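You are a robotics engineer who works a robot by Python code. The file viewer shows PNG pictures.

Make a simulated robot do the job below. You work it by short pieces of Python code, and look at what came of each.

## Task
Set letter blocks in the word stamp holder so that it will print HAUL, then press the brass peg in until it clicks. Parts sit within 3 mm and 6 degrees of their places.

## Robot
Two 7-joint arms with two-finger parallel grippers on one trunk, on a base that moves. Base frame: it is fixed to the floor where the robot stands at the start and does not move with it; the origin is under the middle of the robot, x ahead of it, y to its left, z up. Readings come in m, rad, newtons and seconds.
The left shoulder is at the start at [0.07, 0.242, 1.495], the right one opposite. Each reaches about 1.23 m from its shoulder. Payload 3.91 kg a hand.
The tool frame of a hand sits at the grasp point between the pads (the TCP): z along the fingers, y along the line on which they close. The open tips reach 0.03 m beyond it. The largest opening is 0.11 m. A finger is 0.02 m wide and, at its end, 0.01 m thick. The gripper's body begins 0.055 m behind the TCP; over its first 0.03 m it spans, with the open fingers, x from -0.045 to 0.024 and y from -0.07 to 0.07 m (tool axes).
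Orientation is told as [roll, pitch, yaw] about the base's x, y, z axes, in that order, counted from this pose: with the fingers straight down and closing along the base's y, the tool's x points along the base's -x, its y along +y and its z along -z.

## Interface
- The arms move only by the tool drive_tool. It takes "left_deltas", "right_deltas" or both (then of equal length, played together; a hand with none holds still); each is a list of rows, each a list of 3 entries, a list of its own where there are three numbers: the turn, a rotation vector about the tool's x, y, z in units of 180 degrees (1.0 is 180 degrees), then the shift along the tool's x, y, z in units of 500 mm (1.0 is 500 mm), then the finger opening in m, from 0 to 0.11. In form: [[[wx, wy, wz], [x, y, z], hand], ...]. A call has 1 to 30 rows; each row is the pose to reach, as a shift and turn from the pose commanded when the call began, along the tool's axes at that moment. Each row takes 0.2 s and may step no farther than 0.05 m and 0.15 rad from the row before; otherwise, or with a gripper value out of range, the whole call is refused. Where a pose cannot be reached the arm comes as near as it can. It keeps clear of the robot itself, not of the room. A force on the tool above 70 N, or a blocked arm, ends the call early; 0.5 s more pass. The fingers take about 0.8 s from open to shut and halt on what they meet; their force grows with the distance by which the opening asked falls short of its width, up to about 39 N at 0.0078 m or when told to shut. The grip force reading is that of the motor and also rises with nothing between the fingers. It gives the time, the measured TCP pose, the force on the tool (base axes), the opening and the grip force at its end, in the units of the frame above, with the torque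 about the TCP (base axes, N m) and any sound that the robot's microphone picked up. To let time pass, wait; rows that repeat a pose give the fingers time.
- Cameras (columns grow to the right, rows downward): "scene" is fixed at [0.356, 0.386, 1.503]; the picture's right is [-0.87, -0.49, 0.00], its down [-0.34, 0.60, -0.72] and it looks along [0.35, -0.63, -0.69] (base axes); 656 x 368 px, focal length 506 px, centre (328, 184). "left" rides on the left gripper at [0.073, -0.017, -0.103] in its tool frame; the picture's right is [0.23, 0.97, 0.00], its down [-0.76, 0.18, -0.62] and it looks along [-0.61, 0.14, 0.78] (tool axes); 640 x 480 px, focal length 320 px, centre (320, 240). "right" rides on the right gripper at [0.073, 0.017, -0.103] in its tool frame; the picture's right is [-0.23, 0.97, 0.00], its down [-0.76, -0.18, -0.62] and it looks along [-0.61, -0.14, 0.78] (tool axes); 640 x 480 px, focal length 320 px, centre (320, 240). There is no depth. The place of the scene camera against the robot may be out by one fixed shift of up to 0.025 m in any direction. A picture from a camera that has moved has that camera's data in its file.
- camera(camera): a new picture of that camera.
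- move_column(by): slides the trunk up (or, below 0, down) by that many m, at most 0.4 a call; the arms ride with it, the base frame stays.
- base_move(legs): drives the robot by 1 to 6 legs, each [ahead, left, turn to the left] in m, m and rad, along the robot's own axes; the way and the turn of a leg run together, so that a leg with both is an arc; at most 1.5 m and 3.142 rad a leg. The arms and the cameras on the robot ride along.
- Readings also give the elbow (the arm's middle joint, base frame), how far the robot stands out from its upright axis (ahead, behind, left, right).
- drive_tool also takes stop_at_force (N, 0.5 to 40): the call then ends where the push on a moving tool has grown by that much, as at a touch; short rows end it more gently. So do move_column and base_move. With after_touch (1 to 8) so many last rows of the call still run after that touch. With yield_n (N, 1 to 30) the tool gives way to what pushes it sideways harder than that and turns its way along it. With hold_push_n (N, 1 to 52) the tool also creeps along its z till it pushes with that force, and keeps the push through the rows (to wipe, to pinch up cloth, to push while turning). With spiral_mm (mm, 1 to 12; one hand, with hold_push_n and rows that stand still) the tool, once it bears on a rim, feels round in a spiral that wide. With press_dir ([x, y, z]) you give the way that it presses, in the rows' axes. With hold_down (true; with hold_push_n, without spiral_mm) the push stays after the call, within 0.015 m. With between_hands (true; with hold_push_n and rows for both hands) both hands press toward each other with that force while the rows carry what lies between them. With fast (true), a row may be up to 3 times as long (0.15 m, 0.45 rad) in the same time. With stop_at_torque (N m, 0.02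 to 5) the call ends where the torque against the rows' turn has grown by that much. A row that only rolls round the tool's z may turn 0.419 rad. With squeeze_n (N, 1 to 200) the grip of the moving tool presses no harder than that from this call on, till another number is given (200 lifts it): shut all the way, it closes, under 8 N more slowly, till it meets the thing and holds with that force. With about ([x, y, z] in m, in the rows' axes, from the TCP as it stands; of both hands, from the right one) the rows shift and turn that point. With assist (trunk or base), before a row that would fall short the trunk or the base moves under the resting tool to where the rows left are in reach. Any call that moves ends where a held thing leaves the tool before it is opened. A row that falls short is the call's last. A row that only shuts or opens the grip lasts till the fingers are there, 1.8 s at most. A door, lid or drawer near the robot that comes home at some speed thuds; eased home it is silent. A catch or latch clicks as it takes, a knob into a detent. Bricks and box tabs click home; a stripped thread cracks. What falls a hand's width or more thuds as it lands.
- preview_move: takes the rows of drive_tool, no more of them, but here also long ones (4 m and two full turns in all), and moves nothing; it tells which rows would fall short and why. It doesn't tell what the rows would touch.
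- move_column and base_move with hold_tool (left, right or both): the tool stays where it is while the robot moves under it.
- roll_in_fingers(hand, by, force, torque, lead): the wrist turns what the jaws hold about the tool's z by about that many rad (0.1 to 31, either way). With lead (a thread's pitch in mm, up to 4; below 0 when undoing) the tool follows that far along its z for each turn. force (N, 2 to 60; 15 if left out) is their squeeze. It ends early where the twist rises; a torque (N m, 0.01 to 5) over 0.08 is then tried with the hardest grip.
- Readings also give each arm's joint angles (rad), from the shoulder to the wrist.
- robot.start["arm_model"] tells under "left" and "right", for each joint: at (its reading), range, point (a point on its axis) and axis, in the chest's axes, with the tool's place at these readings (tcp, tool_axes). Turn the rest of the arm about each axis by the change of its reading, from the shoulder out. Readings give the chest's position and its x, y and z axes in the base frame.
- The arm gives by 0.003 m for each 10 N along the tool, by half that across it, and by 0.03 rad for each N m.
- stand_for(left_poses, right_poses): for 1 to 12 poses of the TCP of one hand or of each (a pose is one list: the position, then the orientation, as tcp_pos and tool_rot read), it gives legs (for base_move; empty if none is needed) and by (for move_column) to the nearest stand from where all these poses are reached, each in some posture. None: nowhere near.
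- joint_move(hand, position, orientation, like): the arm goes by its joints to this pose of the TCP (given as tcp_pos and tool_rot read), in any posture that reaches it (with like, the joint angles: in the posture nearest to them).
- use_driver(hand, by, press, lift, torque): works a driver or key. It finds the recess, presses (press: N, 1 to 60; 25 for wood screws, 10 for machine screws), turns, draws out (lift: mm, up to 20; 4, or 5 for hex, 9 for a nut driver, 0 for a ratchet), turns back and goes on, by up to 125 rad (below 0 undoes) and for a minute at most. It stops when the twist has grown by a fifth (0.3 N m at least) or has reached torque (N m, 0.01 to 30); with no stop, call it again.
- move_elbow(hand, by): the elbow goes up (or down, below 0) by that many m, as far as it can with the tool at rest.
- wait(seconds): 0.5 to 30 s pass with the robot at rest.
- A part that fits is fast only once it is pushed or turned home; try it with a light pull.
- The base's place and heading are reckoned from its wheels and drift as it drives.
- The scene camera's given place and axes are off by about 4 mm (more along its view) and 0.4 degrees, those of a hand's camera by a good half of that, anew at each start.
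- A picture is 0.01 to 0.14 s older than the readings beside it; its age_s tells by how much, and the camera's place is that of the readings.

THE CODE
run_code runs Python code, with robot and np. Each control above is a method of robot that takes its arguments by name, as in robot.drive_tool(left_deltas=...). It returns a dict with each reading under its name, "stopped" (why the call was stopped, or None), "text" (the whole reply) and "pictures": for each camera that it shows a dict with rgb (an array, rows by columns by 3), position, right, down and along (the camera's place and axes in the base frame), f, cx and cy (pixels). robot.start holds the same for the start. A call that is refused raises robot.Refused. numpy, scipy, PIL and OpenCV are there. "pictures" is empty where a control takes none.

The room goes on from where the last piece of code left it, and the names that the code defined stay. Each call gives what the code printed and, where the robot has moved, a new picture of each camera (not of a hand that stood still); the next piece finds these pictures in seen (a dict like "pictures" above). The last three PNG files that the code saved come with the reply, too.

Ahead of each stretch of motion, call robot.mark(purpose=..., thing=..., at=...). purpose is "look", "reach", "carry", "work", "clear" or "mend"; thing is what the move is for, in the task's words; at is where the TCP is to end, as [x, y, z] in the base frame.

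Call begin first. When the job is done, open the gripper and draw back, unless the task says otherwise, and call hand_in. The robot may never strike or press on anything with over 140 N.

Request:
begin()

```text
The code runs in /workdir/runs/start0.
time_s: 0.0
left_tcp_pos: [0.6637, 0.1874, 1.1014]
left_tool_rot: [-0.001, 0.003, 0.0]
left_wrist_force: [0.1, -0.3, 0.1]
left_ft_torque: [-0.04, -0.01, 0.0]
left_opening: 0.11
left_gripper_force: 0.1
left_joint angles: [0.927, 0.819, -1.18, 2.014, -2.004, 1.655, -2.051]
left_elbow: [0.3923, 0.6118, 1.271]
right_tcp_pos: [0.5524, -0.3237, 1.0224]
right_tool_rot: [0.0, 0.002, -0.001]
right_wrist_force: [0.9, 0.5, 0.9]
right_ft_torque: [0.02, 0.0, 0.01]
right_opening: 0.1103
right_gripper_force: 0.2
right_joint angles: [0.035, 0.543, -0.176, 2.161, 0.604, -2.009, 0.473]
right_elbow: [0.1199, -0.5171, 1.0283]
trunk travel left (down, up): [-0.94, 0.0]
robot x, y, heading: [0.0001, 0.0008, 0.002]
stands out: [0.721, 0.27, 0.704, 0.609]
chest position: [0.0099, 0.0002, 1.4943]
chest axes: [[1.0, 0.0, -0.0071], [0.0, 1.0, -0.0001], [0.0071, 0.0001, 1.0]]
at 0 s; pictures: scene, right, left
```

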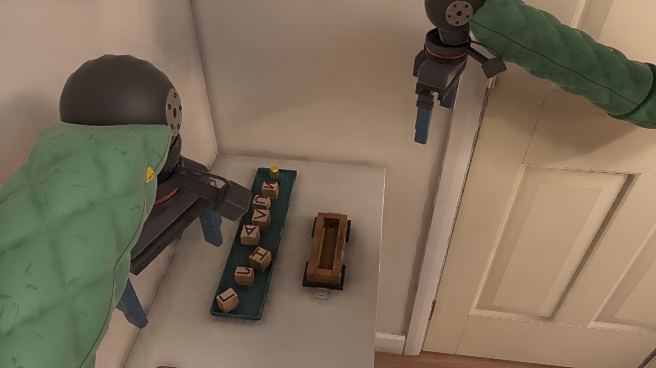

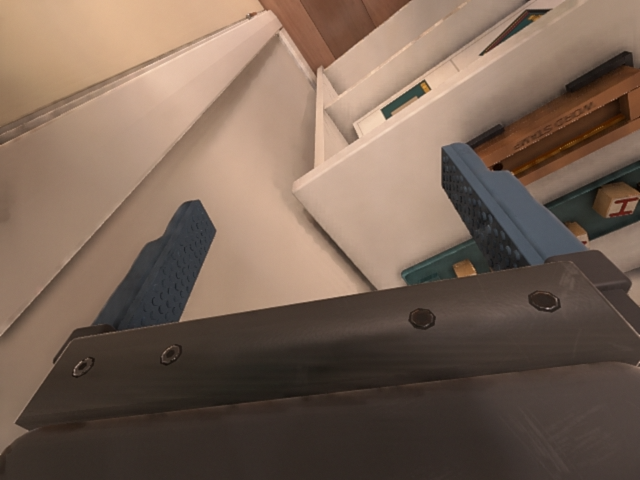

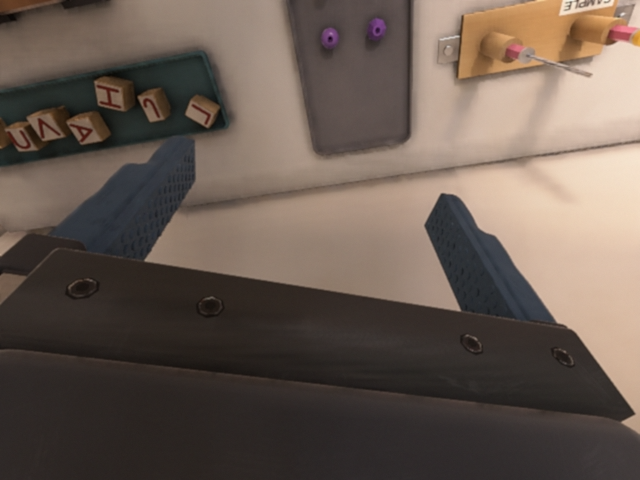

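```python
from PIL import Image
import cv2
S=robot.start
print(S.keys())
for k,p in S['pictures'].items():
    print(k,{a:(b if a!='rgb' else b.shape) for a,b in p.items()})
print(S['arm_model'])
def crop(p,box,s,name):
    im=Image.fromarray(p['rgb'] if isinstance(p,dict) else p).crop(box)
    im=im.resize((int(im.width*s),int(im.height*s)),Image.BICUBIC); im.save(name)
crop(S['pictures']['scene'],(190,150,390,330),5,'a.png')
crop(S['pictures']['left'],(0,0,260,180),4,'b.png')
crop(S['pictures']['right'],(400,30,640,290),4,'c.png')
```

```text
dict_keys(['stopped', 'text', 'time_s', 'left_tcp_pos', 'left_tool_rot', 'left_wrist_force', 'left_ft_torque', 'left_opening', 'left_gripper_force', 'left_joint angles', 'left_elbow', 'right_tcp_pos', 'right_tool_rot', 'right_wrist_force', 'right_ft_torque', 'right_opening', 'right_gripper_force', 'right_joint angles', 'right_elbow', 'trunk travel left (down, up)', 'robot x, y, heading', 'stands out', 'chest position', 'chest axes', 'pictures', 'arm_model'])
scene {'position': array([0.356, 0.386, 1.503]), 'right': array([-0.8723, -0.489 ,  0.    ]), 'down': array([-0.3373,  0.6017, -0.724 ]), 'along': array([ 0.354 , -0.6315, -0.6898]), 'f': 505.5, 'cx': 328.0, 'cy': 184.0, 'age_s': 0.088, 'rgb': (368, 656, 3)}
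right {'position': array([ 0.4801, -0.304 ,  1.1261]), 'right': array([ 0.2285,  0.9735, -0.0013]), 'down': array([ 0.7618, -0.178 ,  0.6229]), 'along': array([ 0.6062, -0.1433, -0.7823]), 'f': 320.4, 'cx': 320.0, 'cy': 240.0, 'age_s': 0.1, 'rgb': (480, 640, 3)}
left {'position': array([0.5906, 0.1722, 1.2056]), 'right': array([-0.2274,  0.9738,  0.0011]), 'down': array([0.7631, 0.1776, 0.6214]), 'along': array([ 0.6049,  0.1422, -0.7835]), 'f': 320.4, 'cx': 320.0, 'cy': 240.0, 'age_s': 0.081, 'rgb': (480, 640, 3)}
{'left': {'at': [0.92747, 0.81804, -1.17932, 2.01359, -2.00381, 1.65422, -2.05146], 'range': [[-1.15192, 2.96706], [-0.40143, 2.56563], [-2.56563, 2.56563], [0.03491, 2.51327], [-2.86234, 2.86234], [-2.00713, 2.00713], [-3.00197, 3.00197]], 'point': [[0.0594, 0.1557, 0.0012], [0.0594, 0.2424, 0.0012], [0.1486, 0.3608, -0.0647], [0.3854, 0.6136, -0.2219], [0.4894, 0.4869, -0.2228], [0.6454, 0.1869, -0.1926], [0.6462, 0.1869, -0.2475]], 'axis': [[0.0, -1.0, -0.0001], [0.5942, -0.0001, 0.8043], [-0.5499, -0.7298, 0.4061], [-0.3252, -0.2608, -0.909], [-0.4595, 0.8837, -0.0892], [0.8867, 0.4623, 0.0118], [-0.0132, -0.0002, 0.9999]], 'slides': [False, False, False, False, False, False, False], 'tcp': [0.648, 0.1869, -0.3825], 'tool_axes': [[-0.9999, 0.0001, -0.0132], [0.0001, 1.0, 0.0002], [0.0132, 0.0002, -0.9999]]}, 'right': {'at': [0.03403, 0.5435, -0.17645, 2.16072, 0.60301, -2.00835, 0.47298], 'range': [[-1.15192, 2.96706], [-0.40143, 2.56563], [-2.56563, 2.56563], [0.03491, 2.51327], [-2.86234, 2.86234], [-2.00713, 2.00713], [-3.00197, 3.00197]], 'point': [[0.0594, -0.156, 0.0011], [0.0594, -0.2426, 0.0011], [0.0651, -0.3265, -0.1376], [0.1151, -0.5167, -0.4632], [0.2645, -0.4637, -0.4213], [0.5364, -0.3236, -0.274], [0.5371, -0.3236, -0.329]], 'axis': [[0.0,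 -1.0, -0.0001], [-0.9992, 0.0, -0.0412], [0.0352, -0.5171, -0.8552], [0.1545, -0.8426, 0.5159], [0.8009, 0.4125, 0.434], [0.4554, -0.8903, 0.0059], [0.0129, -0.0001, -0.9999]], 'slides': [False, False, False, False, False, False, False], 'tcp': [0.5389, -0.3236, -0.464], 'tool_axes': [[-0.9999, 0.0001, -0.0129], [0.0001, 1.0, -0.0001], [0.0129, -0.0001, -0.9999]]}}
at 0 s; pictures: a.png, b.png, c.png
```

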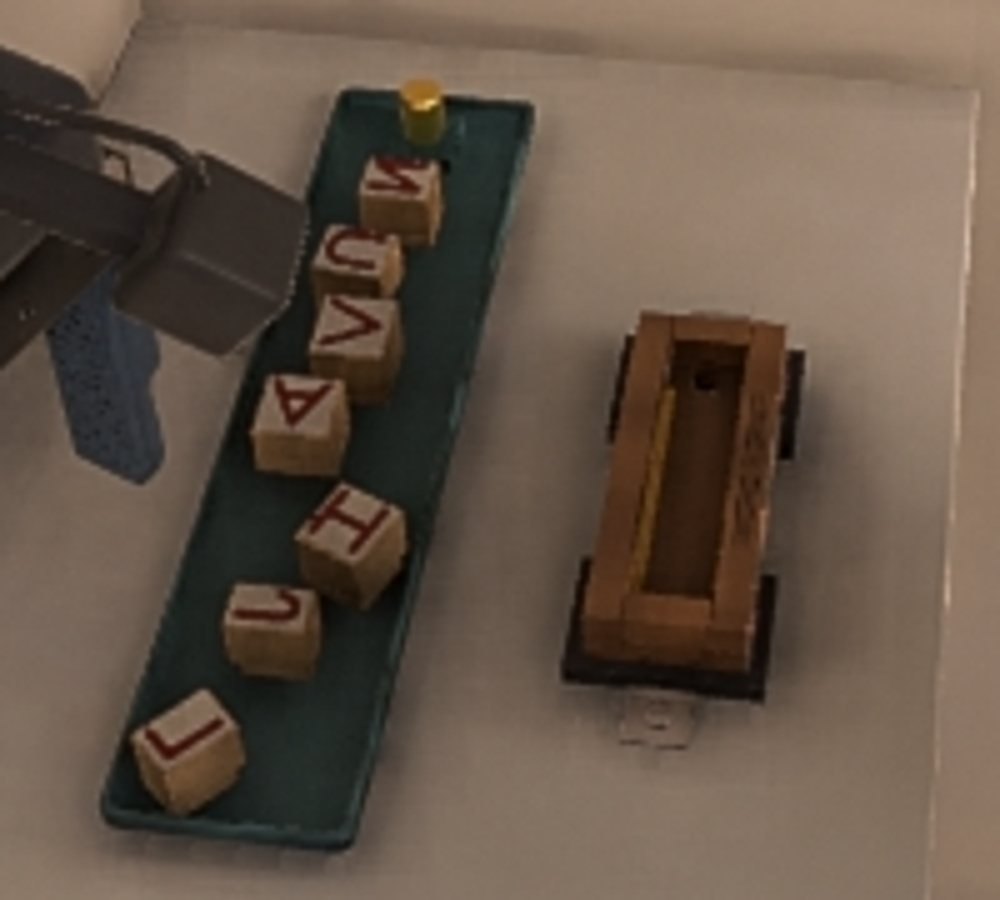

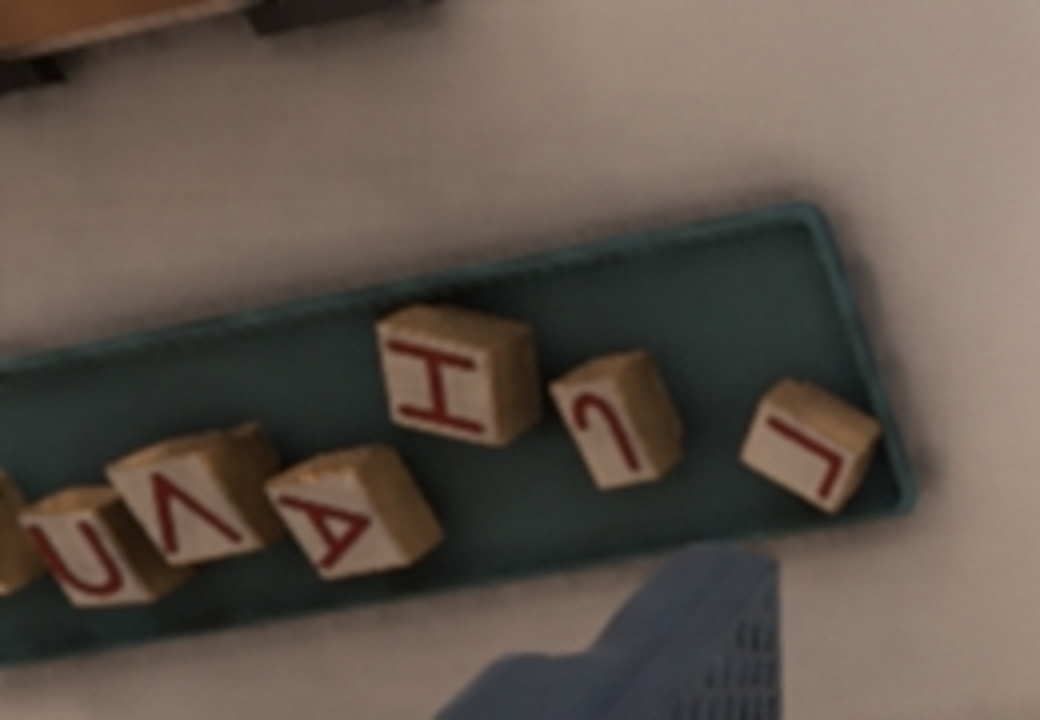

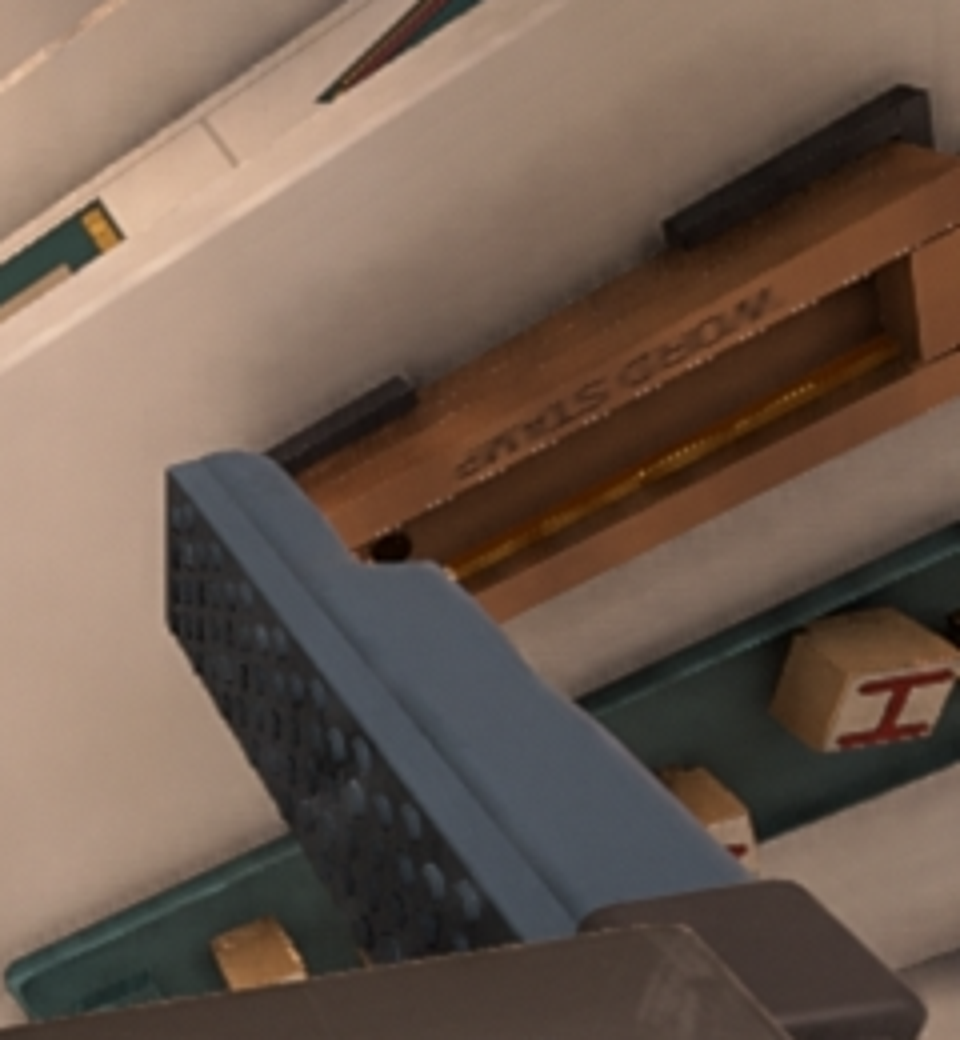

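```python
from scipy.spatial.transform import Rotation as Rot
def avg(cam,n=6):
    ps=[robot.camera(camera=cam)['pictures'][cam] for _ in range(n)]
    p=dict(ps[-1]); p['rgb']=np.clip(np.mean([q['rgb'].astype(float) for q in ps],0)+.5,0,255).astype(np.uint8); return p
def ray(p,u,v):
    d=p['along']+p['right']*(u-p['cx'])/p['f']+p['down']*(v-p['cy'])/p['f']
    return np.array(p['position'],float),d/np.linalg.norm(d)
def atz(p,u,v,z):
    o,d=ray(p,u,v); return o+d*(z-o[2])/d[2]
def proj(p,X):
    X=np.array(X,float)-p['position']
    return np.stack([p['cx']+p['f']*(X@p['right'])/(X@p['along']),p['cy']+p['f']*(X@p['down'])/(X@p['along'])],-1)
def tri(obs):
    A=np.zeros((3,3));b=np.zeros(3)
    for p,u,v in obs:
        o,d=ray(p,u,v);M=np.eye(3)-np.outer(d,d);A+=M;b+=M@o
    X=np.linalg.solve(A,b)
    return X,[np.round(proj(p,X)-[u,v],1) for p,u,v in obs]
P0={c:avg(c,8) for c in ['scene','left','right']}
def crop(p,box,s,name,gain=1.0):
    a=p['rgb'] if isinstance(p,dict) else p
    a=np.clip(a.astype(float)*gain,0,255).astype(np.uint8)
    im=Image.fromarray(a).crop(box)
    im=im.resize((int(im.width*s),int(im.height*s)),Image.LANCZOS); im.save(name)
crop(P0['scene'],(200,160,310,330),7,'a.png',1.5)
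crop(P0['scene'],(290,200,370,310),10,'b.png',1.6)
crop(P0['left'],(400,0,640,120),4,'c.png',1.1)
sc,l,r=P0['scene'],P0['left'],P0['right']
print('H',tri([(sc,190+349/5,150+518/5),(l,436/4,386/4),(r,400+893/4,30+708/4)]))
print('L',tri([(sc,190+180/5,150+733/5),(l,795/4,458/4)]))
print('A',tri([(sc,190+300/5,150+402/5),(l,325/4,528/4)]))
print('traycorner',tri([(sc,190+355/5,150+843/5),(l,815/4,203/4)]))
print('traycorner',tri([(sc,190+105/5,150+815/5),(l,915/4,505/4)]))
print('hole',tri([(sc,190+706/5,150+378/5),(r,400+392/4,30+548/4)]))
print('inner corner',tri([(sc,190+713/5,150+599/5),(r,400+908/4,30+252/4)]))
print('table corner',tri([(sc,190+975/5,150+92/5),(r,294,190)]))
```

```text
H (array([ 0.73069056, -0.02980369,  0.83111154]), [array([-4.5, -4.9]), array([ 1. , -4.7]), array([-0.4, -5.9])])
L (array([0.75631672, 0.04130585, 0.76132491]), [array([-2.8,  0.3]), array([-2.2, -3.4])])
A (array([ 0.92108978, -0.23563242,  0.56989434]), [array([ 0.7, -1. ]), array([2. , 0.2])])
traycorner (array([0.68056739, 0.04498541, 0.75489359]), [array([-2.5,  1. ]), array([-2.9, -3.3])])
traycorner (array([0.75805321, 0.082236  , 0.76723868]), [array([-4.4, -0.3]), array([-2.3, -5.4])])
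hole (array([ 0.6599931 , -0.15658787,  0.81315713]), [array([-3.1, -3.2]), array([ 0.2, -8. ])])
inner corner (array([ 0.60506228, -0.06122159,  0.82573557]), [array([-3.7, -3. ]), array([ 1. , -9.9])])
table corner (array([ 0.6510667 , -0.37690425,  0.78650174]), [array([-2.9, -3. ]), array([-0.5, -7.6])])
at 0 s; pictures: a.png, b.png, c.png
```

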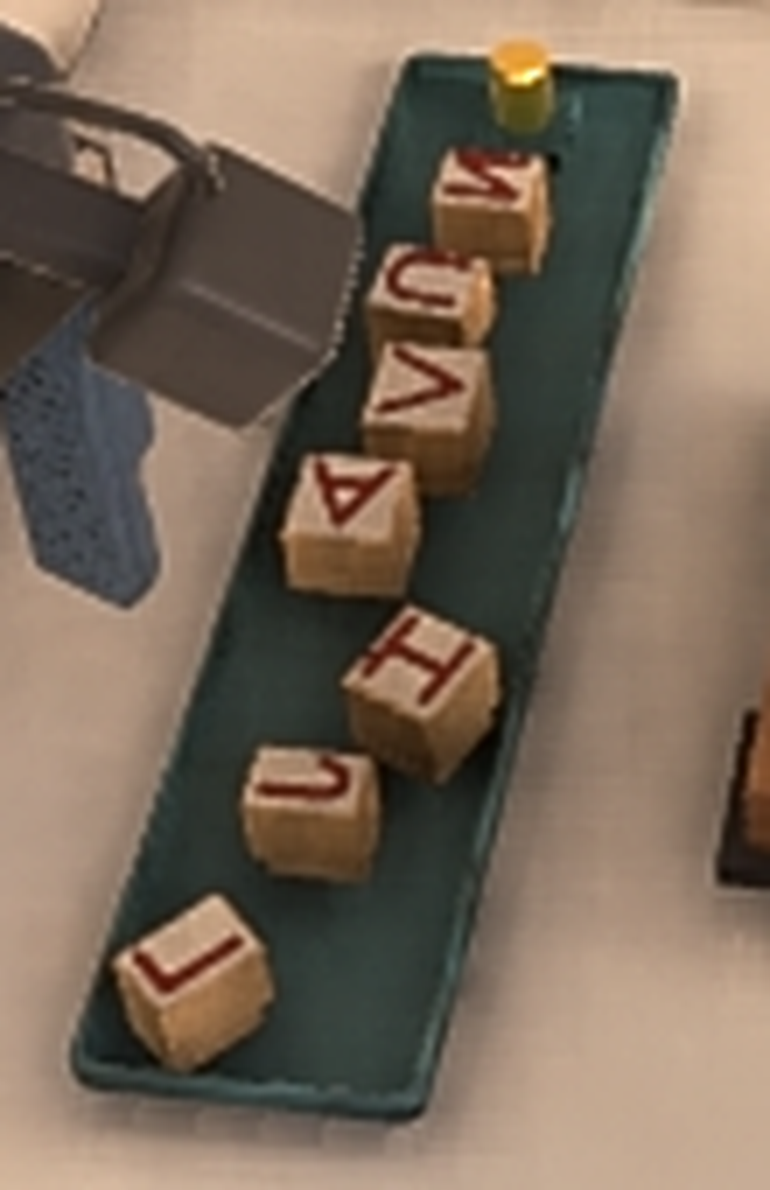

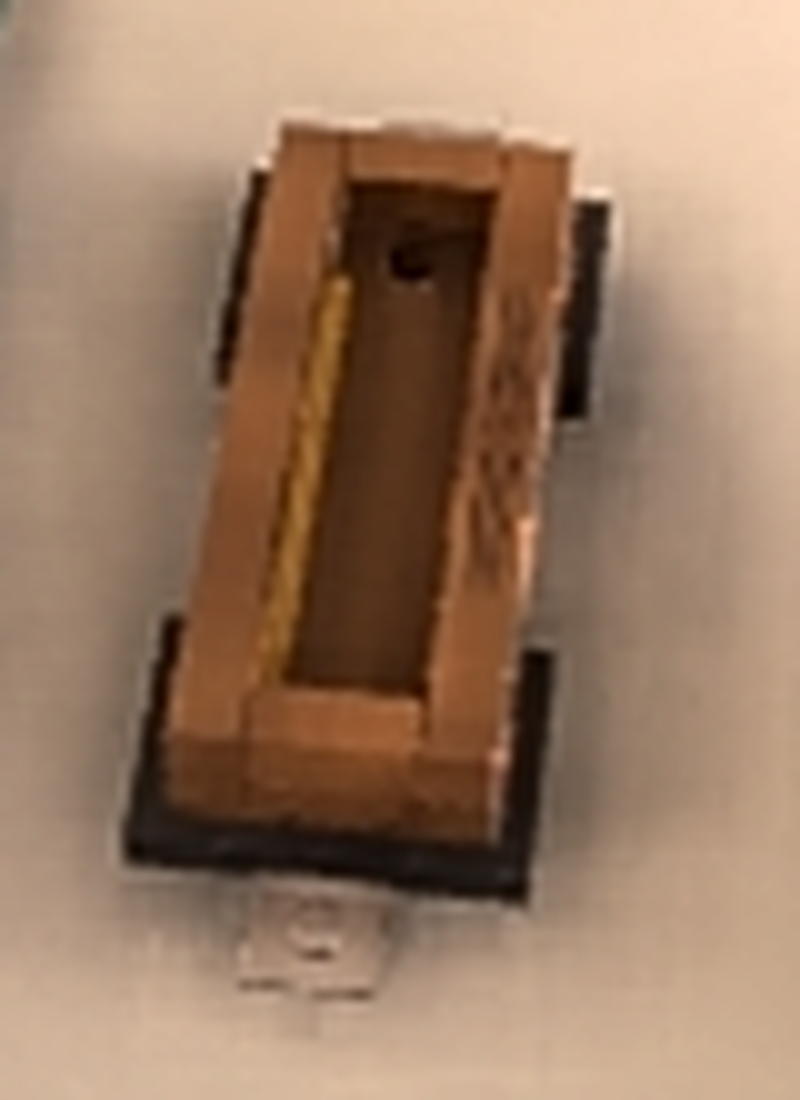

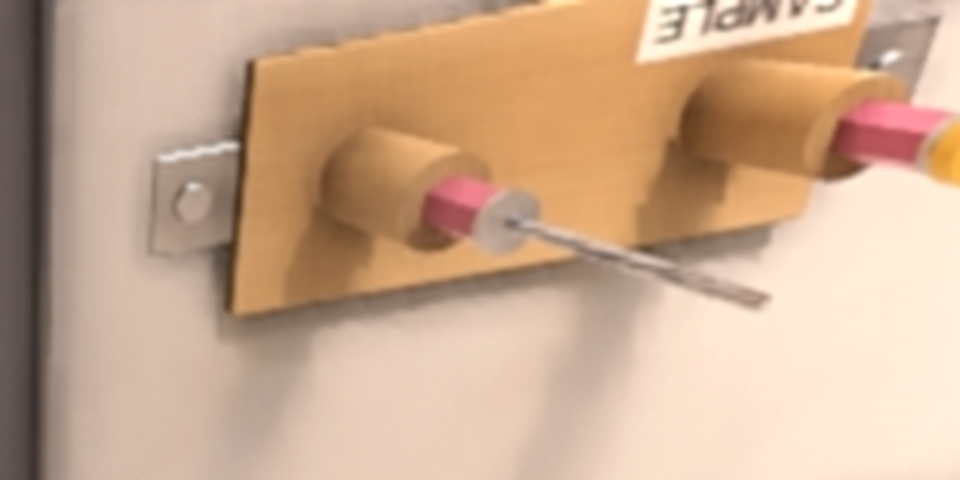

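```python
from scipy.optimize import least_squares
print('H',tri([(l,436/4,386/4),(r,400+893/4,30+708/4)]))
obsl=[[('s',190+349/5,150+518/5),(l,436/4,386/4),(r,400+893/4,30+708/4)],
[('s',190+355/5,150+843/5),(l,815/4,203/4)],
[('s',190+105/5,150+815/5),(l,915/4,505/4)],
[('s',190+706/5,150+378/5),(r,400+392/4,30+548/4)],
[('s',290+42.4,200+69.8),(r,400+908/4,30+252/4)],
[('s',290+25.5,200+68.5),(r,400+920/4,30+362/4)],
[('s',190+975/5,150+92/5),(r,294,190)],
[('s',200+165/7,160+988/7),(l,838/4,461/4)],
[('s',200+345/7,160+525/7),(l,366/4,520/4)],
[('s',200+462/7,160+385/7),(l,157/4,478/4)],
]
def f(s):
    s2=dict(sc);s2['position']=sc['position']+s
    out=[]
    for o in obsl:
        o=[(s2 if isinstance(a,str) else a,u,v) for a,u,v in o]
        X,_=tri(o)
        for p,u,v in o: out+=list(proj(p,X)-[u,v])
    return np.r_[out,s/0.015]
res=least_squares(f,np.zeros(3));print(res.x,np.round(res.fun,1))
s2=dict(sc);s2['position']=sc['position']+res.x
for o in obsl:
    print(tri([(s2 if isinstance(a,str) else a,u,v) for a,u,v in o])[0].round(4))
def ortho(p,z,x0,x1,y0,y1,ppm,name=None,gain=1.3,grid=0.02):
    H=int((x1-x0)*ppm);W=int((y1-y0)*ppm)
    xs=x1-(np.arange(H)+.5)/ppm; ys=y1-(np.arange(W)+.5)/ppm
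    X=np.stack(np.broadcast_arrays(xs[:,None],ys[None,:],z),-1)
    uv=(proj(p,X)-0.5).astype(np.float32)
    im=cv2.remap(p['rgb'],uv[...,0],uv[...,1],cv2.INTER_CUBIC)
    im=np.clip(im*float(gain),0,255).astype(np.uint8)
    if grid:
        for x in np.arange(np.ceil(x0/grid)*grid,x1,grid):
            for y in np.arange(np.ceil(y0/grid)*grid,y1,grid):
                cv2.circle(im,(int((y1-y)*ppm),int((x1-x)*ppm)),1,(0,255,255),-1)
            cv2.putText(im,'%.3f'%x,(0,int((x1-x)*ppm)+4),0,0.4,(0,0,255),1)
        for y in np.arange(np.ceil(y0/grid)*grid,y1,grid):
            cv2.putText(im,'%.2f'%y,(int((y1-y)*ppm)-18,12),0,0.4,(0,0,255),1)
    if name: Image.fromarray(im).save(name)
    return im
```

```text
H (array([ 0.73533229, -0.0301603 ,  0.8345376 ]), [array([-0.2,  0.4]), array([ 0.1, -0.5])])
[0.0101504  0.00366807 0.01805288] [ 0.2  0.1 -0.1  0.6  0.1 -0.4 -0.3  0.1 -0.4 -0.4 -0.1  0.  -0.  -0.1
  0.1  0.1 -0.   0.3  0.1  0.1 -0.   0.2 -0.  -0.  -0.  -0.1 -0.1 -0.1
 -0.  -0.4  0.1  0.   0.1  0.2 -0.1  0.1 -0.2 -0.1  0.  -0.3  0.5 -0.2
  0.7  0.2  1.2]
[ 0.7355 -0.0301  0.8345]
[0.671  0.0641 0.8134]
[0.7458 0.095  0.8144]
[ 0.6664 -0.1584  0.8188]
[ 0.6116 -0.0635  0.8309]
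[ 0.6381 -0.0523  0.8304]
[ 0.6557 -0.377   0.7957]
[0.7291 0.0782 0.8383]
[ 0.79   -0.0701  0.8117]
[ 0.7817 -0.1151  0.8287]
at 0 s; pictures: none, as the robot has not moved
```

```python
ortho(s2,0.834,0.56,0.90,-0.28,0.12,2500,'a.png',1.5)
ortho(l,0.834,0.56,0.90,-0.28,0.12,2500,'b.png',1.3)
ortho(r,0.832,0.56,0.90,-0.28,0.12,2500,'c.png',1.3)
```

```text
at 0 s; pictures: a.png, b.png, c.png
```

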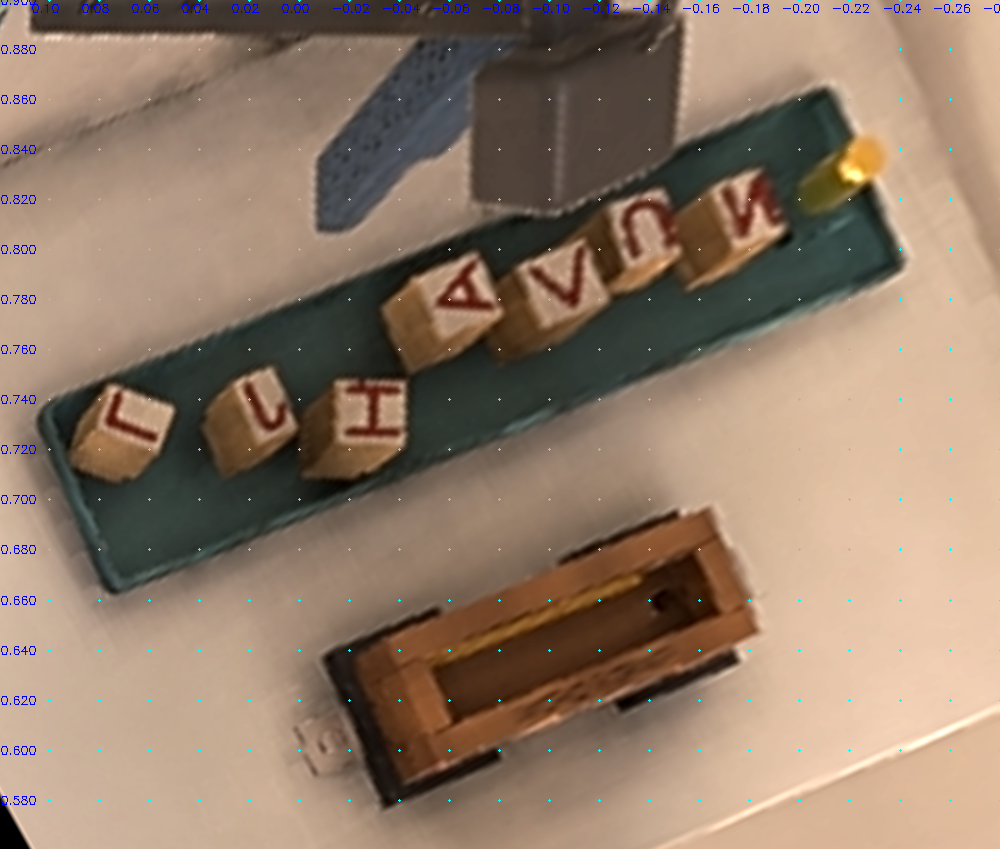

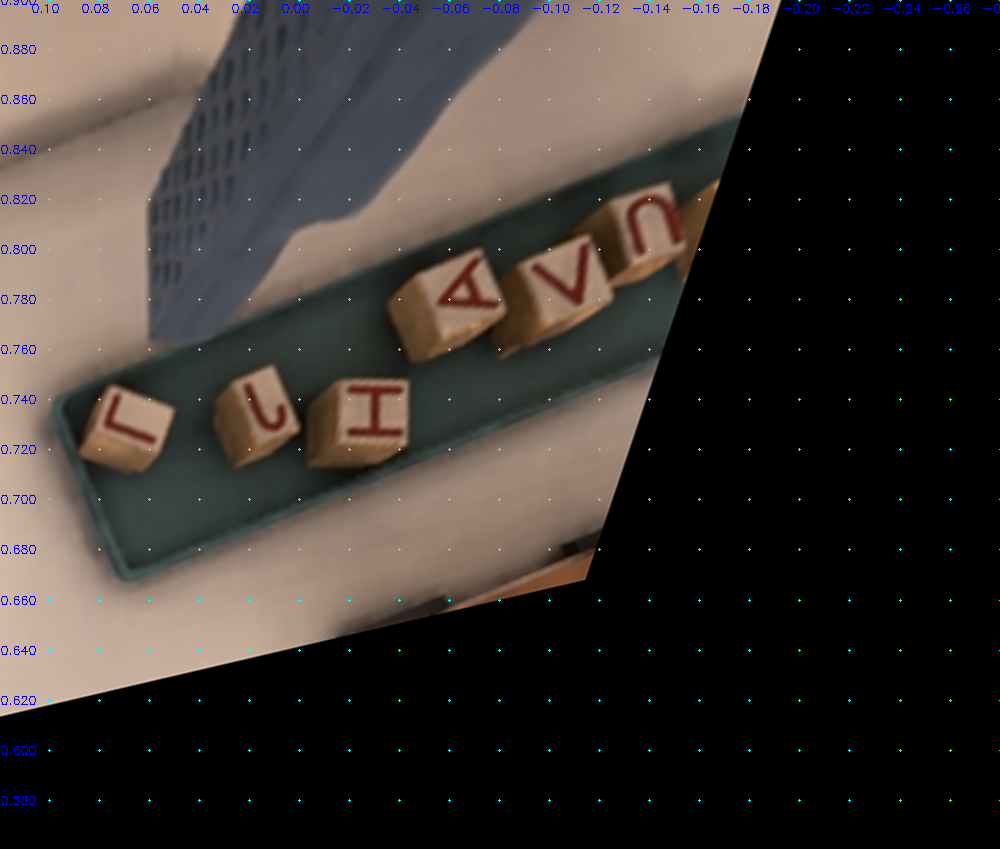

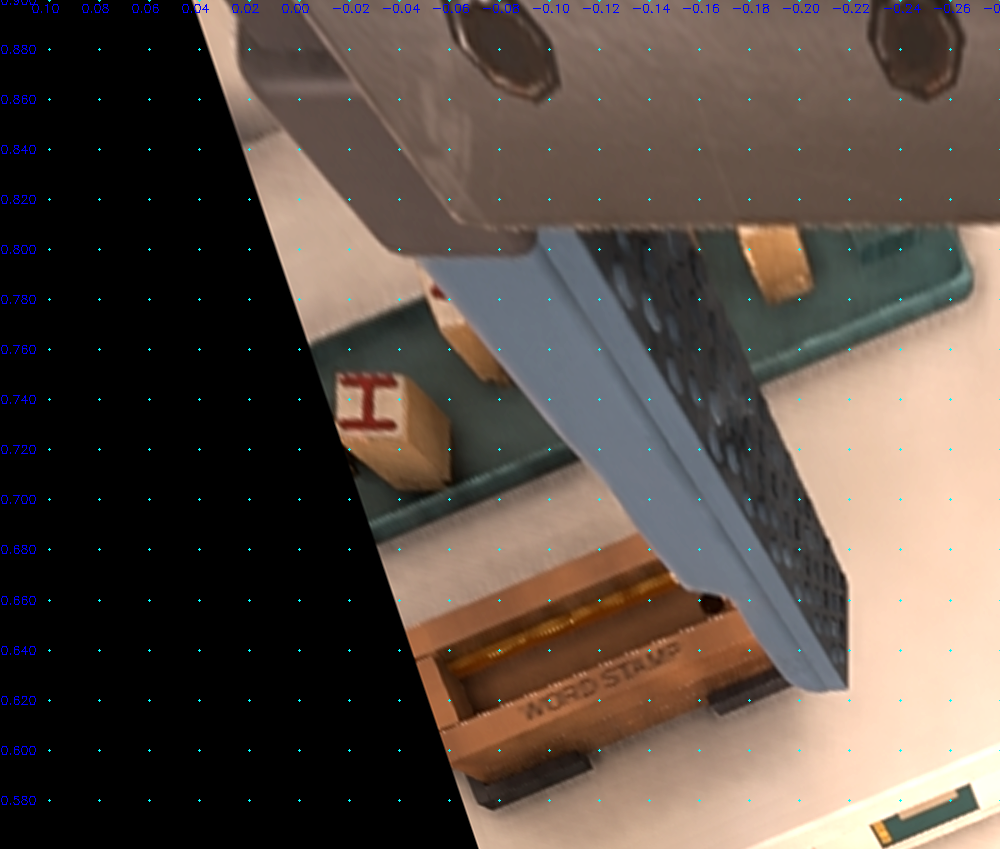

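```python
ang=np.radians(20);n=np.array([np.cos(ang),np.sin(ang),0]);u=np.array([np.sin(ang),-np.cos(ang),0])
def un(X): return np.round([X@u,X@n,X[2]],4)
for nm,p,a,b,z in [('floor r',r,281,33,0),('floor r',r,315,83,0),('floor s',s2,378,352,0),('floor s',s2,415,357,0),('door',s2,480,361,0),
   ('tbl right edge r',r,300,200,.805),('tbl right edge r',r,375,288,.805),('tbl right s',s2,380,168,.805),('tbl corner s',s2,218,154,.805),('back s',s2,125,365,.805),('back l',l,230,203,.805),('back l',l,630,143,.805),('front s',s2,374,360,.805),('front r',r,560,10,.805),('peg',s2,274.3,169.3,.834)]:
    X=atz(p,a,b,z);print(nm,X.round(3),un(X))
crop(r,(580,170,640,230),14,'a.png',1.8)
crop(l,(0,60,230,165),5.5,'b.png',1.6)
crop(s2,(0,0,656,368),2,'c.png',1.3)
```

```text
floor r [ 0.562 -0.444  0.   ] [0.609  0.3765 0.    ]
floor r [ 0.718 -0.378 -0.   ] [ 0.6004  0.5451 -0.    ]
floor s [ 0.621 -0.395  0.   ] [0.5833 0.4481 0.    ]
floor s [ 0.51  -0.437  0.   ] [0.5852 0.3293 0.    ]
door [ 0.324 -0.526  0.   ] [0.6049 0.1242 0.    ]
tbl right edge r [ 0.666 -0.372  0.805] [0.5771 0.4983 0.805 ]
tbl right edge r [ 0.834 -0.305  0.805] [0.5722 0.6793 0.805 ]
tbl right s [ 0.661 -0.363  0.805] [0.5672 0.4974 0.805 ]
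tbl corner s [ 0.99  -0.231  0.805] [0.5559 0.8515 0.805 ]
back s [0.806 0.224 0.805] [0.0654 0.8344 0.805 ]
back l [0.862 0.101 0.805] [0.2   0.845 0.805]
back l [0.654 0.598 0.805] [-0.3378  0.819   0.805 ]
front s [0.486 0.035 0.805] [0.1332 0.4683 0.805 ]
front r [ 0.54  -0.118  0.805] [0.2954 0.4674 0.805 ]
peg [ 0.835 -0.224  0.834] [0.4959 0.7082 0.834 ]
at 0 s; pictures: a.png, b.png, c.png
```

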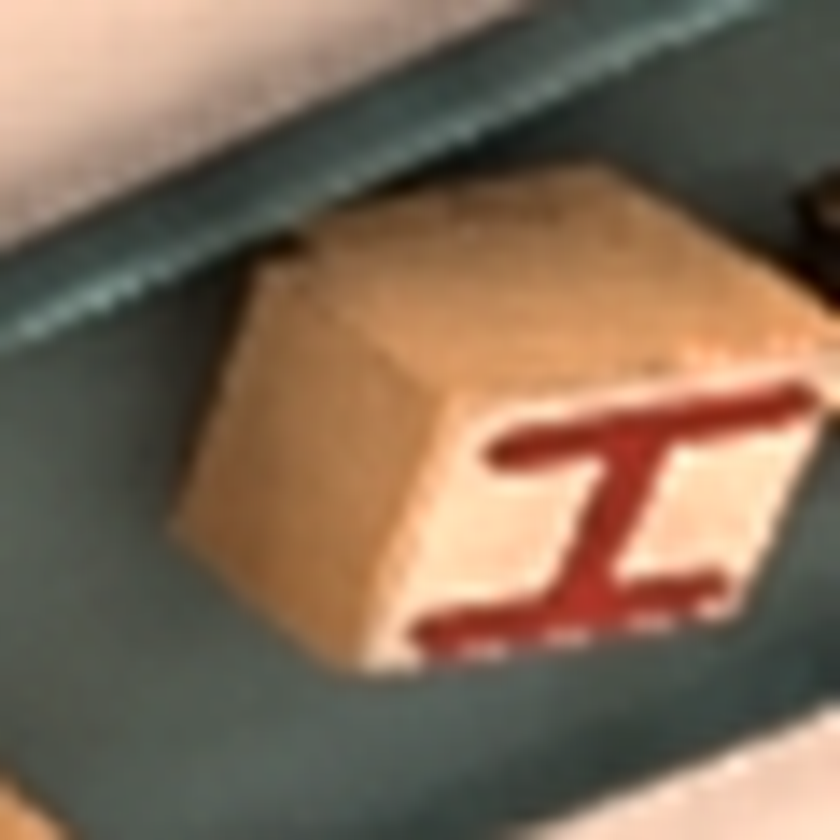

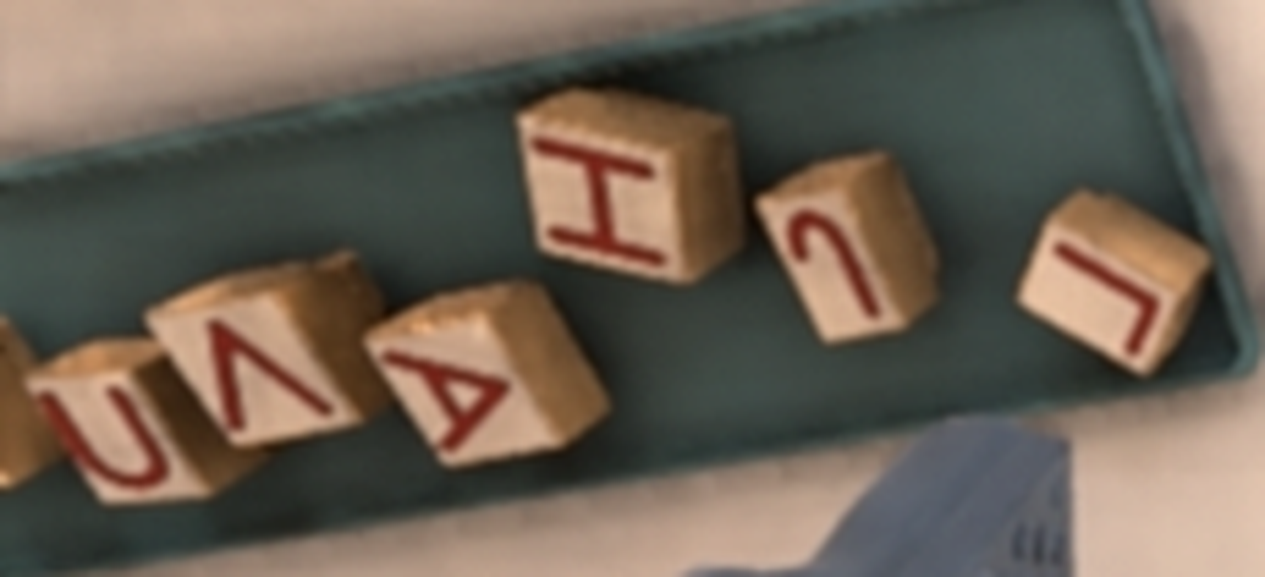

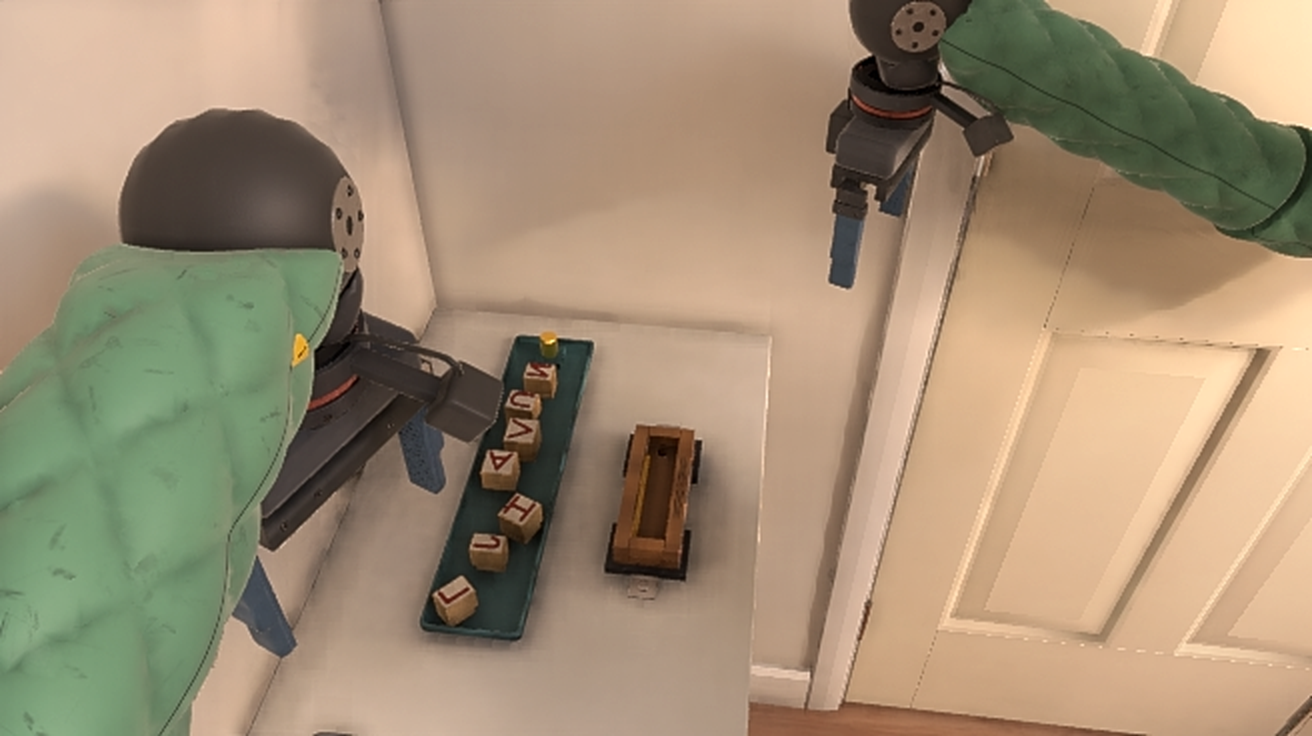

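```python
R0=np.diag([-1.,1,-1])
def Rof(rpy): return Rot.from_euler('xyz',rpy).as_matrix()@R0
st=dict(S)
def cur():
    return np.array(st['left_tcp_pos']),Rof(st['left_tool_rot'])
yaw_now=0.0
def getyaw():
    global yaw_now
    y=np.degrees(st['left_tool_rot'][2]); y+=360*np.round((yaw_now-y)/360); return y
def rows_of(poses):
    p0,Rc=cur();rows=[]
    for p,R,g in poses:
        rv=Rot.from_matrix(Rc.T@R).as_rotvec()/np.pi
        rows.append([rv.tolist(),((Rc.T@(np.array(p)-p0))/0.5).tolist(),float(g)])
    return rows
def Ry(psi): return Rof([0,0,np.radians(psi)])
def prev(lst):
    o=robot.preview_move(left_deltas=rows_of([(p,Ry(a),0.05) for p,a in lst]));print(o['text']);return o
o=prev([((0.7335,0.064,0.925),-18),((0.7335,0.064,0.855),-18),((0.7335,0.064,0.9),-18),((0.63,-0.07,0.9),112),((0.63,-0.07,0.865),112),((0.63,-0.07,0.9),112),((0.785,-0.066,0.9),112),((0.785,-0.066,0.855),112),((0.785,-0.066,0.9),112),((0.645,-0.11,0.87),22),((0.81,-0.14,0.9),-73),((0.81,-0.14,0.855),-73)])
print(o.keys())
o=prev([((0.7335,0.064,0.925),-18),((0.63,-0.07,0.9),112),((0.81,-0.14,0.9),107),((0.81,-0.14,0.855),107),((0.72,-0.12,0.9),200),((0.64,-0.09,0.9),292),((0.64,-0.09,0.865),292)])
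o=prev([((0.7335,0.064,0.925),-18),((0.65,-0.14,0.9),112),((0.75,-0.18,0.9),20),((0.835,-0.224,0.9),-50),((0.835,-0.224,0.855),-50),((0.835,-0.224,0.855),-68),((0.665,-0.158,0.9),-68),((0.665,-0.158,0.86),-68)])
```

```text
left hand would fall short: row 11, 12 (row 11: joint 7 at its end (1 is at the shoulder); short by 0.023 m and 0.227 rad; another posture of the arm reaches the last pose; with assist the robot looks for a place from which the rows are in reach)
dict_keys(['stopped', 'text', 'left hand would fall short', 'pictures'])
left hand would fall short: row 5, 6 (row 5: joint 7 at its end (1 is at the shoulder); short by 0.035 m and 1.641 rad; another posture of the arm reaches the last pose; with assist the robot looks for a place from which the rows are in reach)
left hand would fall short: row 5, 6, 7 (row 5: joint 7 at its end (1 is at the shoulder); short by 0.022 m and 0.0 rad; another posture of the arm reaches the last pose; with assist the robot looks for a place from which the rows are in reach)
at 0 s; pictures: scene
```

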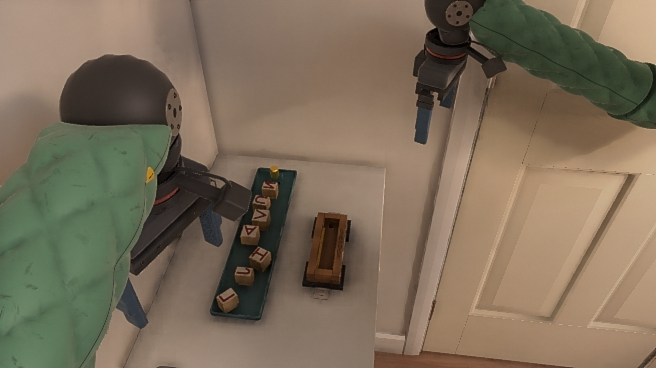

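```python
def rows_of(poses):
    p0,Rc=cur();rows=[];last=np.zeros(3)
    for p,R,g in poses:
        rv=Rot.from_matrix(Rc.T@R).as_rotvec()
        a=np.linalg.norm(rv)
        if a>1e-6:
            c=[rv/a*(a+2*np.pi*k) for k in (-1,0,1)]
            rv=min(c,key=lambda v:np.linalg.norm(v-last))
        last=rv
        rows.append([(rv/np.pi).tolist(),((Rc.T@(np.array(p)-p0))/0.5).tolist(),float(g)])
    return rows
o=prev([((0.7335,0.064,0.925),-18),((0.63,-0.07,0.9),112),((0.81,-0.14,0.9),107),((0.81,-0.14,0.855),107),((0.72,-0.12,0.9),200),((0.64,-0.09,0.9),292),((0.64,-0.09,0.865),292)])
o=prev([((0.7335,0.064,0.925),-18),((0.63,-0.07,0.9),112),((0.72,-0.12,0.9),200),((0.835,-0.224,0.9),292),((0.835,-0.224,0.855),292)])
o=prev([((0.7335,0.064,0.925),-18),((0.63,-0.07,0.9),112),((0.72,-0.12,0.9),20),((0.835,-0.224,0.9),-25),((0.835,-0.224,0.855),-25),((0.665,-0.158,0.9),-25),((0.665,-0.158,0.86),-25)])
AM=S['arm_model']
def fk(q,hand='left',s=None):
    s=s or st
    m=AM[hand];T=np.eye(4);pts=[]
    for i in range(7):
        a=np.array(m['axis'][i]);a/=np.linalg.norm(a);p=np.array(m['point'][i])
        pts.append((T@np.r_[p,1])[:3])
        Rr=Rot.from_rotvec(a*(q[i]-m['at'][i])).as_matrix()
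        M=np.eye(4);M[:3,:3]=Rr;M[:3,3]=p-Rr@p;T=T@M
    C=np.array(s['chest axes']).T;c=np.array(s['chest position'])
    return c+C@(T@np.r_[m['tcp'],1])[:3],C@T[:3,:3]@np.array(m['tool_axes']).T,[c+C@p for p in pts]
print(fk(S['left_joint angles']))
print(robot.stand_for(left_poses=[[0.81,-0.14,0.855,0,0,np.radians(-73)],[0.64,-0.09,0.865,0,0,np.radians(112)]])['text'])
```

```text
every row is in reach
every row is in reach
every row is in reach
(array([0.65465838, 0.18774474, 1.10664808]), array([[-9.99999468e-01, -4.95499928e-04,  5.04822869e-03],
       [-4.90294418e-04,  9.99998483e-01,  1.69147374e-03],
       [-5.04908340e-03,  1.68771446e-03, -9.99998181e-01]]), [array([0.06930852, 0.15590012, 1.49506269]), array([0.06930852, 0.24260012, 1.49505402]), array([0.1579184 , 0.36109995, 1.42853542]), array([0.39332499, 0.61415004, 1.26964094]), array([0.497332  , 0.48746356, 1.26782297]), array([0.65360654, 0.18746145, 1.29656755]), array([0.65395896, 0.18754336, 1.24166153])])
legs: [[0.15, 0.0, 0.0]]
by: 0.0
at 0 s; pictures: scene
```

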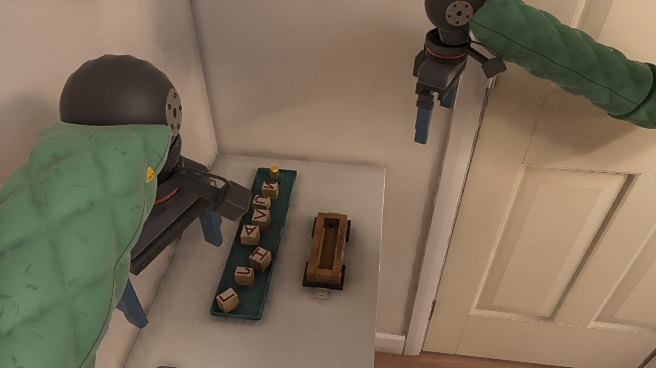

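```python
PICS={}
def show(o):
    print('stopped:',o['stopped'],'| pos',o['left_tcp_pos'],'rot',np.round(np.degrees(o['left_tool_rot']),2),'F',o['left_wrist_force'],'T',o['left_ft_torque'],'open',o['left_opening'],'gf',o['left_gripper_force'],'q7',o['left_joint angles'][6])
    std=('time_s','left_','right_','trunk travel','robot x','stands out','chest')
    for ln in o['text'].split('\n'):
        if not ln.startswith(std) or 'mean' in ln: print('   ',ln)
def drive(poses,**kw):
    global st,yaw_now
    o=robot.drive_tool(left_deltas=rows_of([(p,Ry(a) if np.isscalar(a) else a,g) for p,a,g in poses]),**kw)
    if np.isscalar(poses[-1][1]): yaw_now=poses[-1][1]
    st=o;show(o);return o
def path(keys,step=0.035,dyaw=8.0,g0=None,ease=True):
    # keys: (pos,yaw,grip); rounded corners
    K=np.array([np.r_[cur()[0],getyaw(),keys[0][2] if g0 is None else g0]]+[np.r_[p,a,g] for p,a,g in keys])
    for it in range(4):
        if len(K)<3:break
        N=[K[0]]
        for i in range(1,len(K)-1):
            for j in (i-1,i+1):
                L=np.linalg.norm(K[j,:3]-K[i,:3])
                N.append(K[i]+(K[j]-K[i])*min(0.25,0.015/max(L,1e-6)))
        K=np.array(N+[K[-1]])
    d=np.maximum(np.linalg.norm(np.diff(K[:,:3],axis=0),axis=1)/step,np.abs(np.diff(K[:,3]))/dyaw)+1e-9
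    s=np.r_[0,np.cumsum(d)]
    if ease and s[-1]>1.0:
        m=int(np.ceil(s[-1]-1.0)); w=np.r_[0.55,np.ones(m),0.45]
    else: w=np.ones(max(1,int(np.ceil(s[-1]))))
    t=np.cumsum(w)/w.sum()*s[-1]
    Q=np.stack([np.interp(t,s,K[:,j]) for j in range(5)],1)
    return [(q[:3],float(q[3]),float(q[4])) for q in Q]
def snap(name,n=6):
    p=avg('left',n);p['tcp']=np.array(st['left_tcp_pos']);p['R']=Rof(st['left_tool_rot']);p['open']=st['left_opening'];PICS[name]=p;return p
robot.mark(purpose='reach',thing='letter block L',at=[0.7335,0.064,0.854])
pp=path([((0.7335,0.064,0.915),-18,0.05)],g0=0.11);print(len(pp))
drive(pp)
p=snap('L1');crop(p,(0,0,640,330),2,'a.png',1.3)
```

```text
8
stopped: None | pos [0.7363, 0.0657, 0.9153] rot [  0.17   0.06 -17.76] F [0.5, 0.3, -0.9] T [0.0, 0.01, -0.01] open 0.0501 gf 0.2 q7 -2.405
    left joints allow a turn about the tool's z of: [0.698, -5.934]
at 3 s; pictures: scene, left, a.png
```

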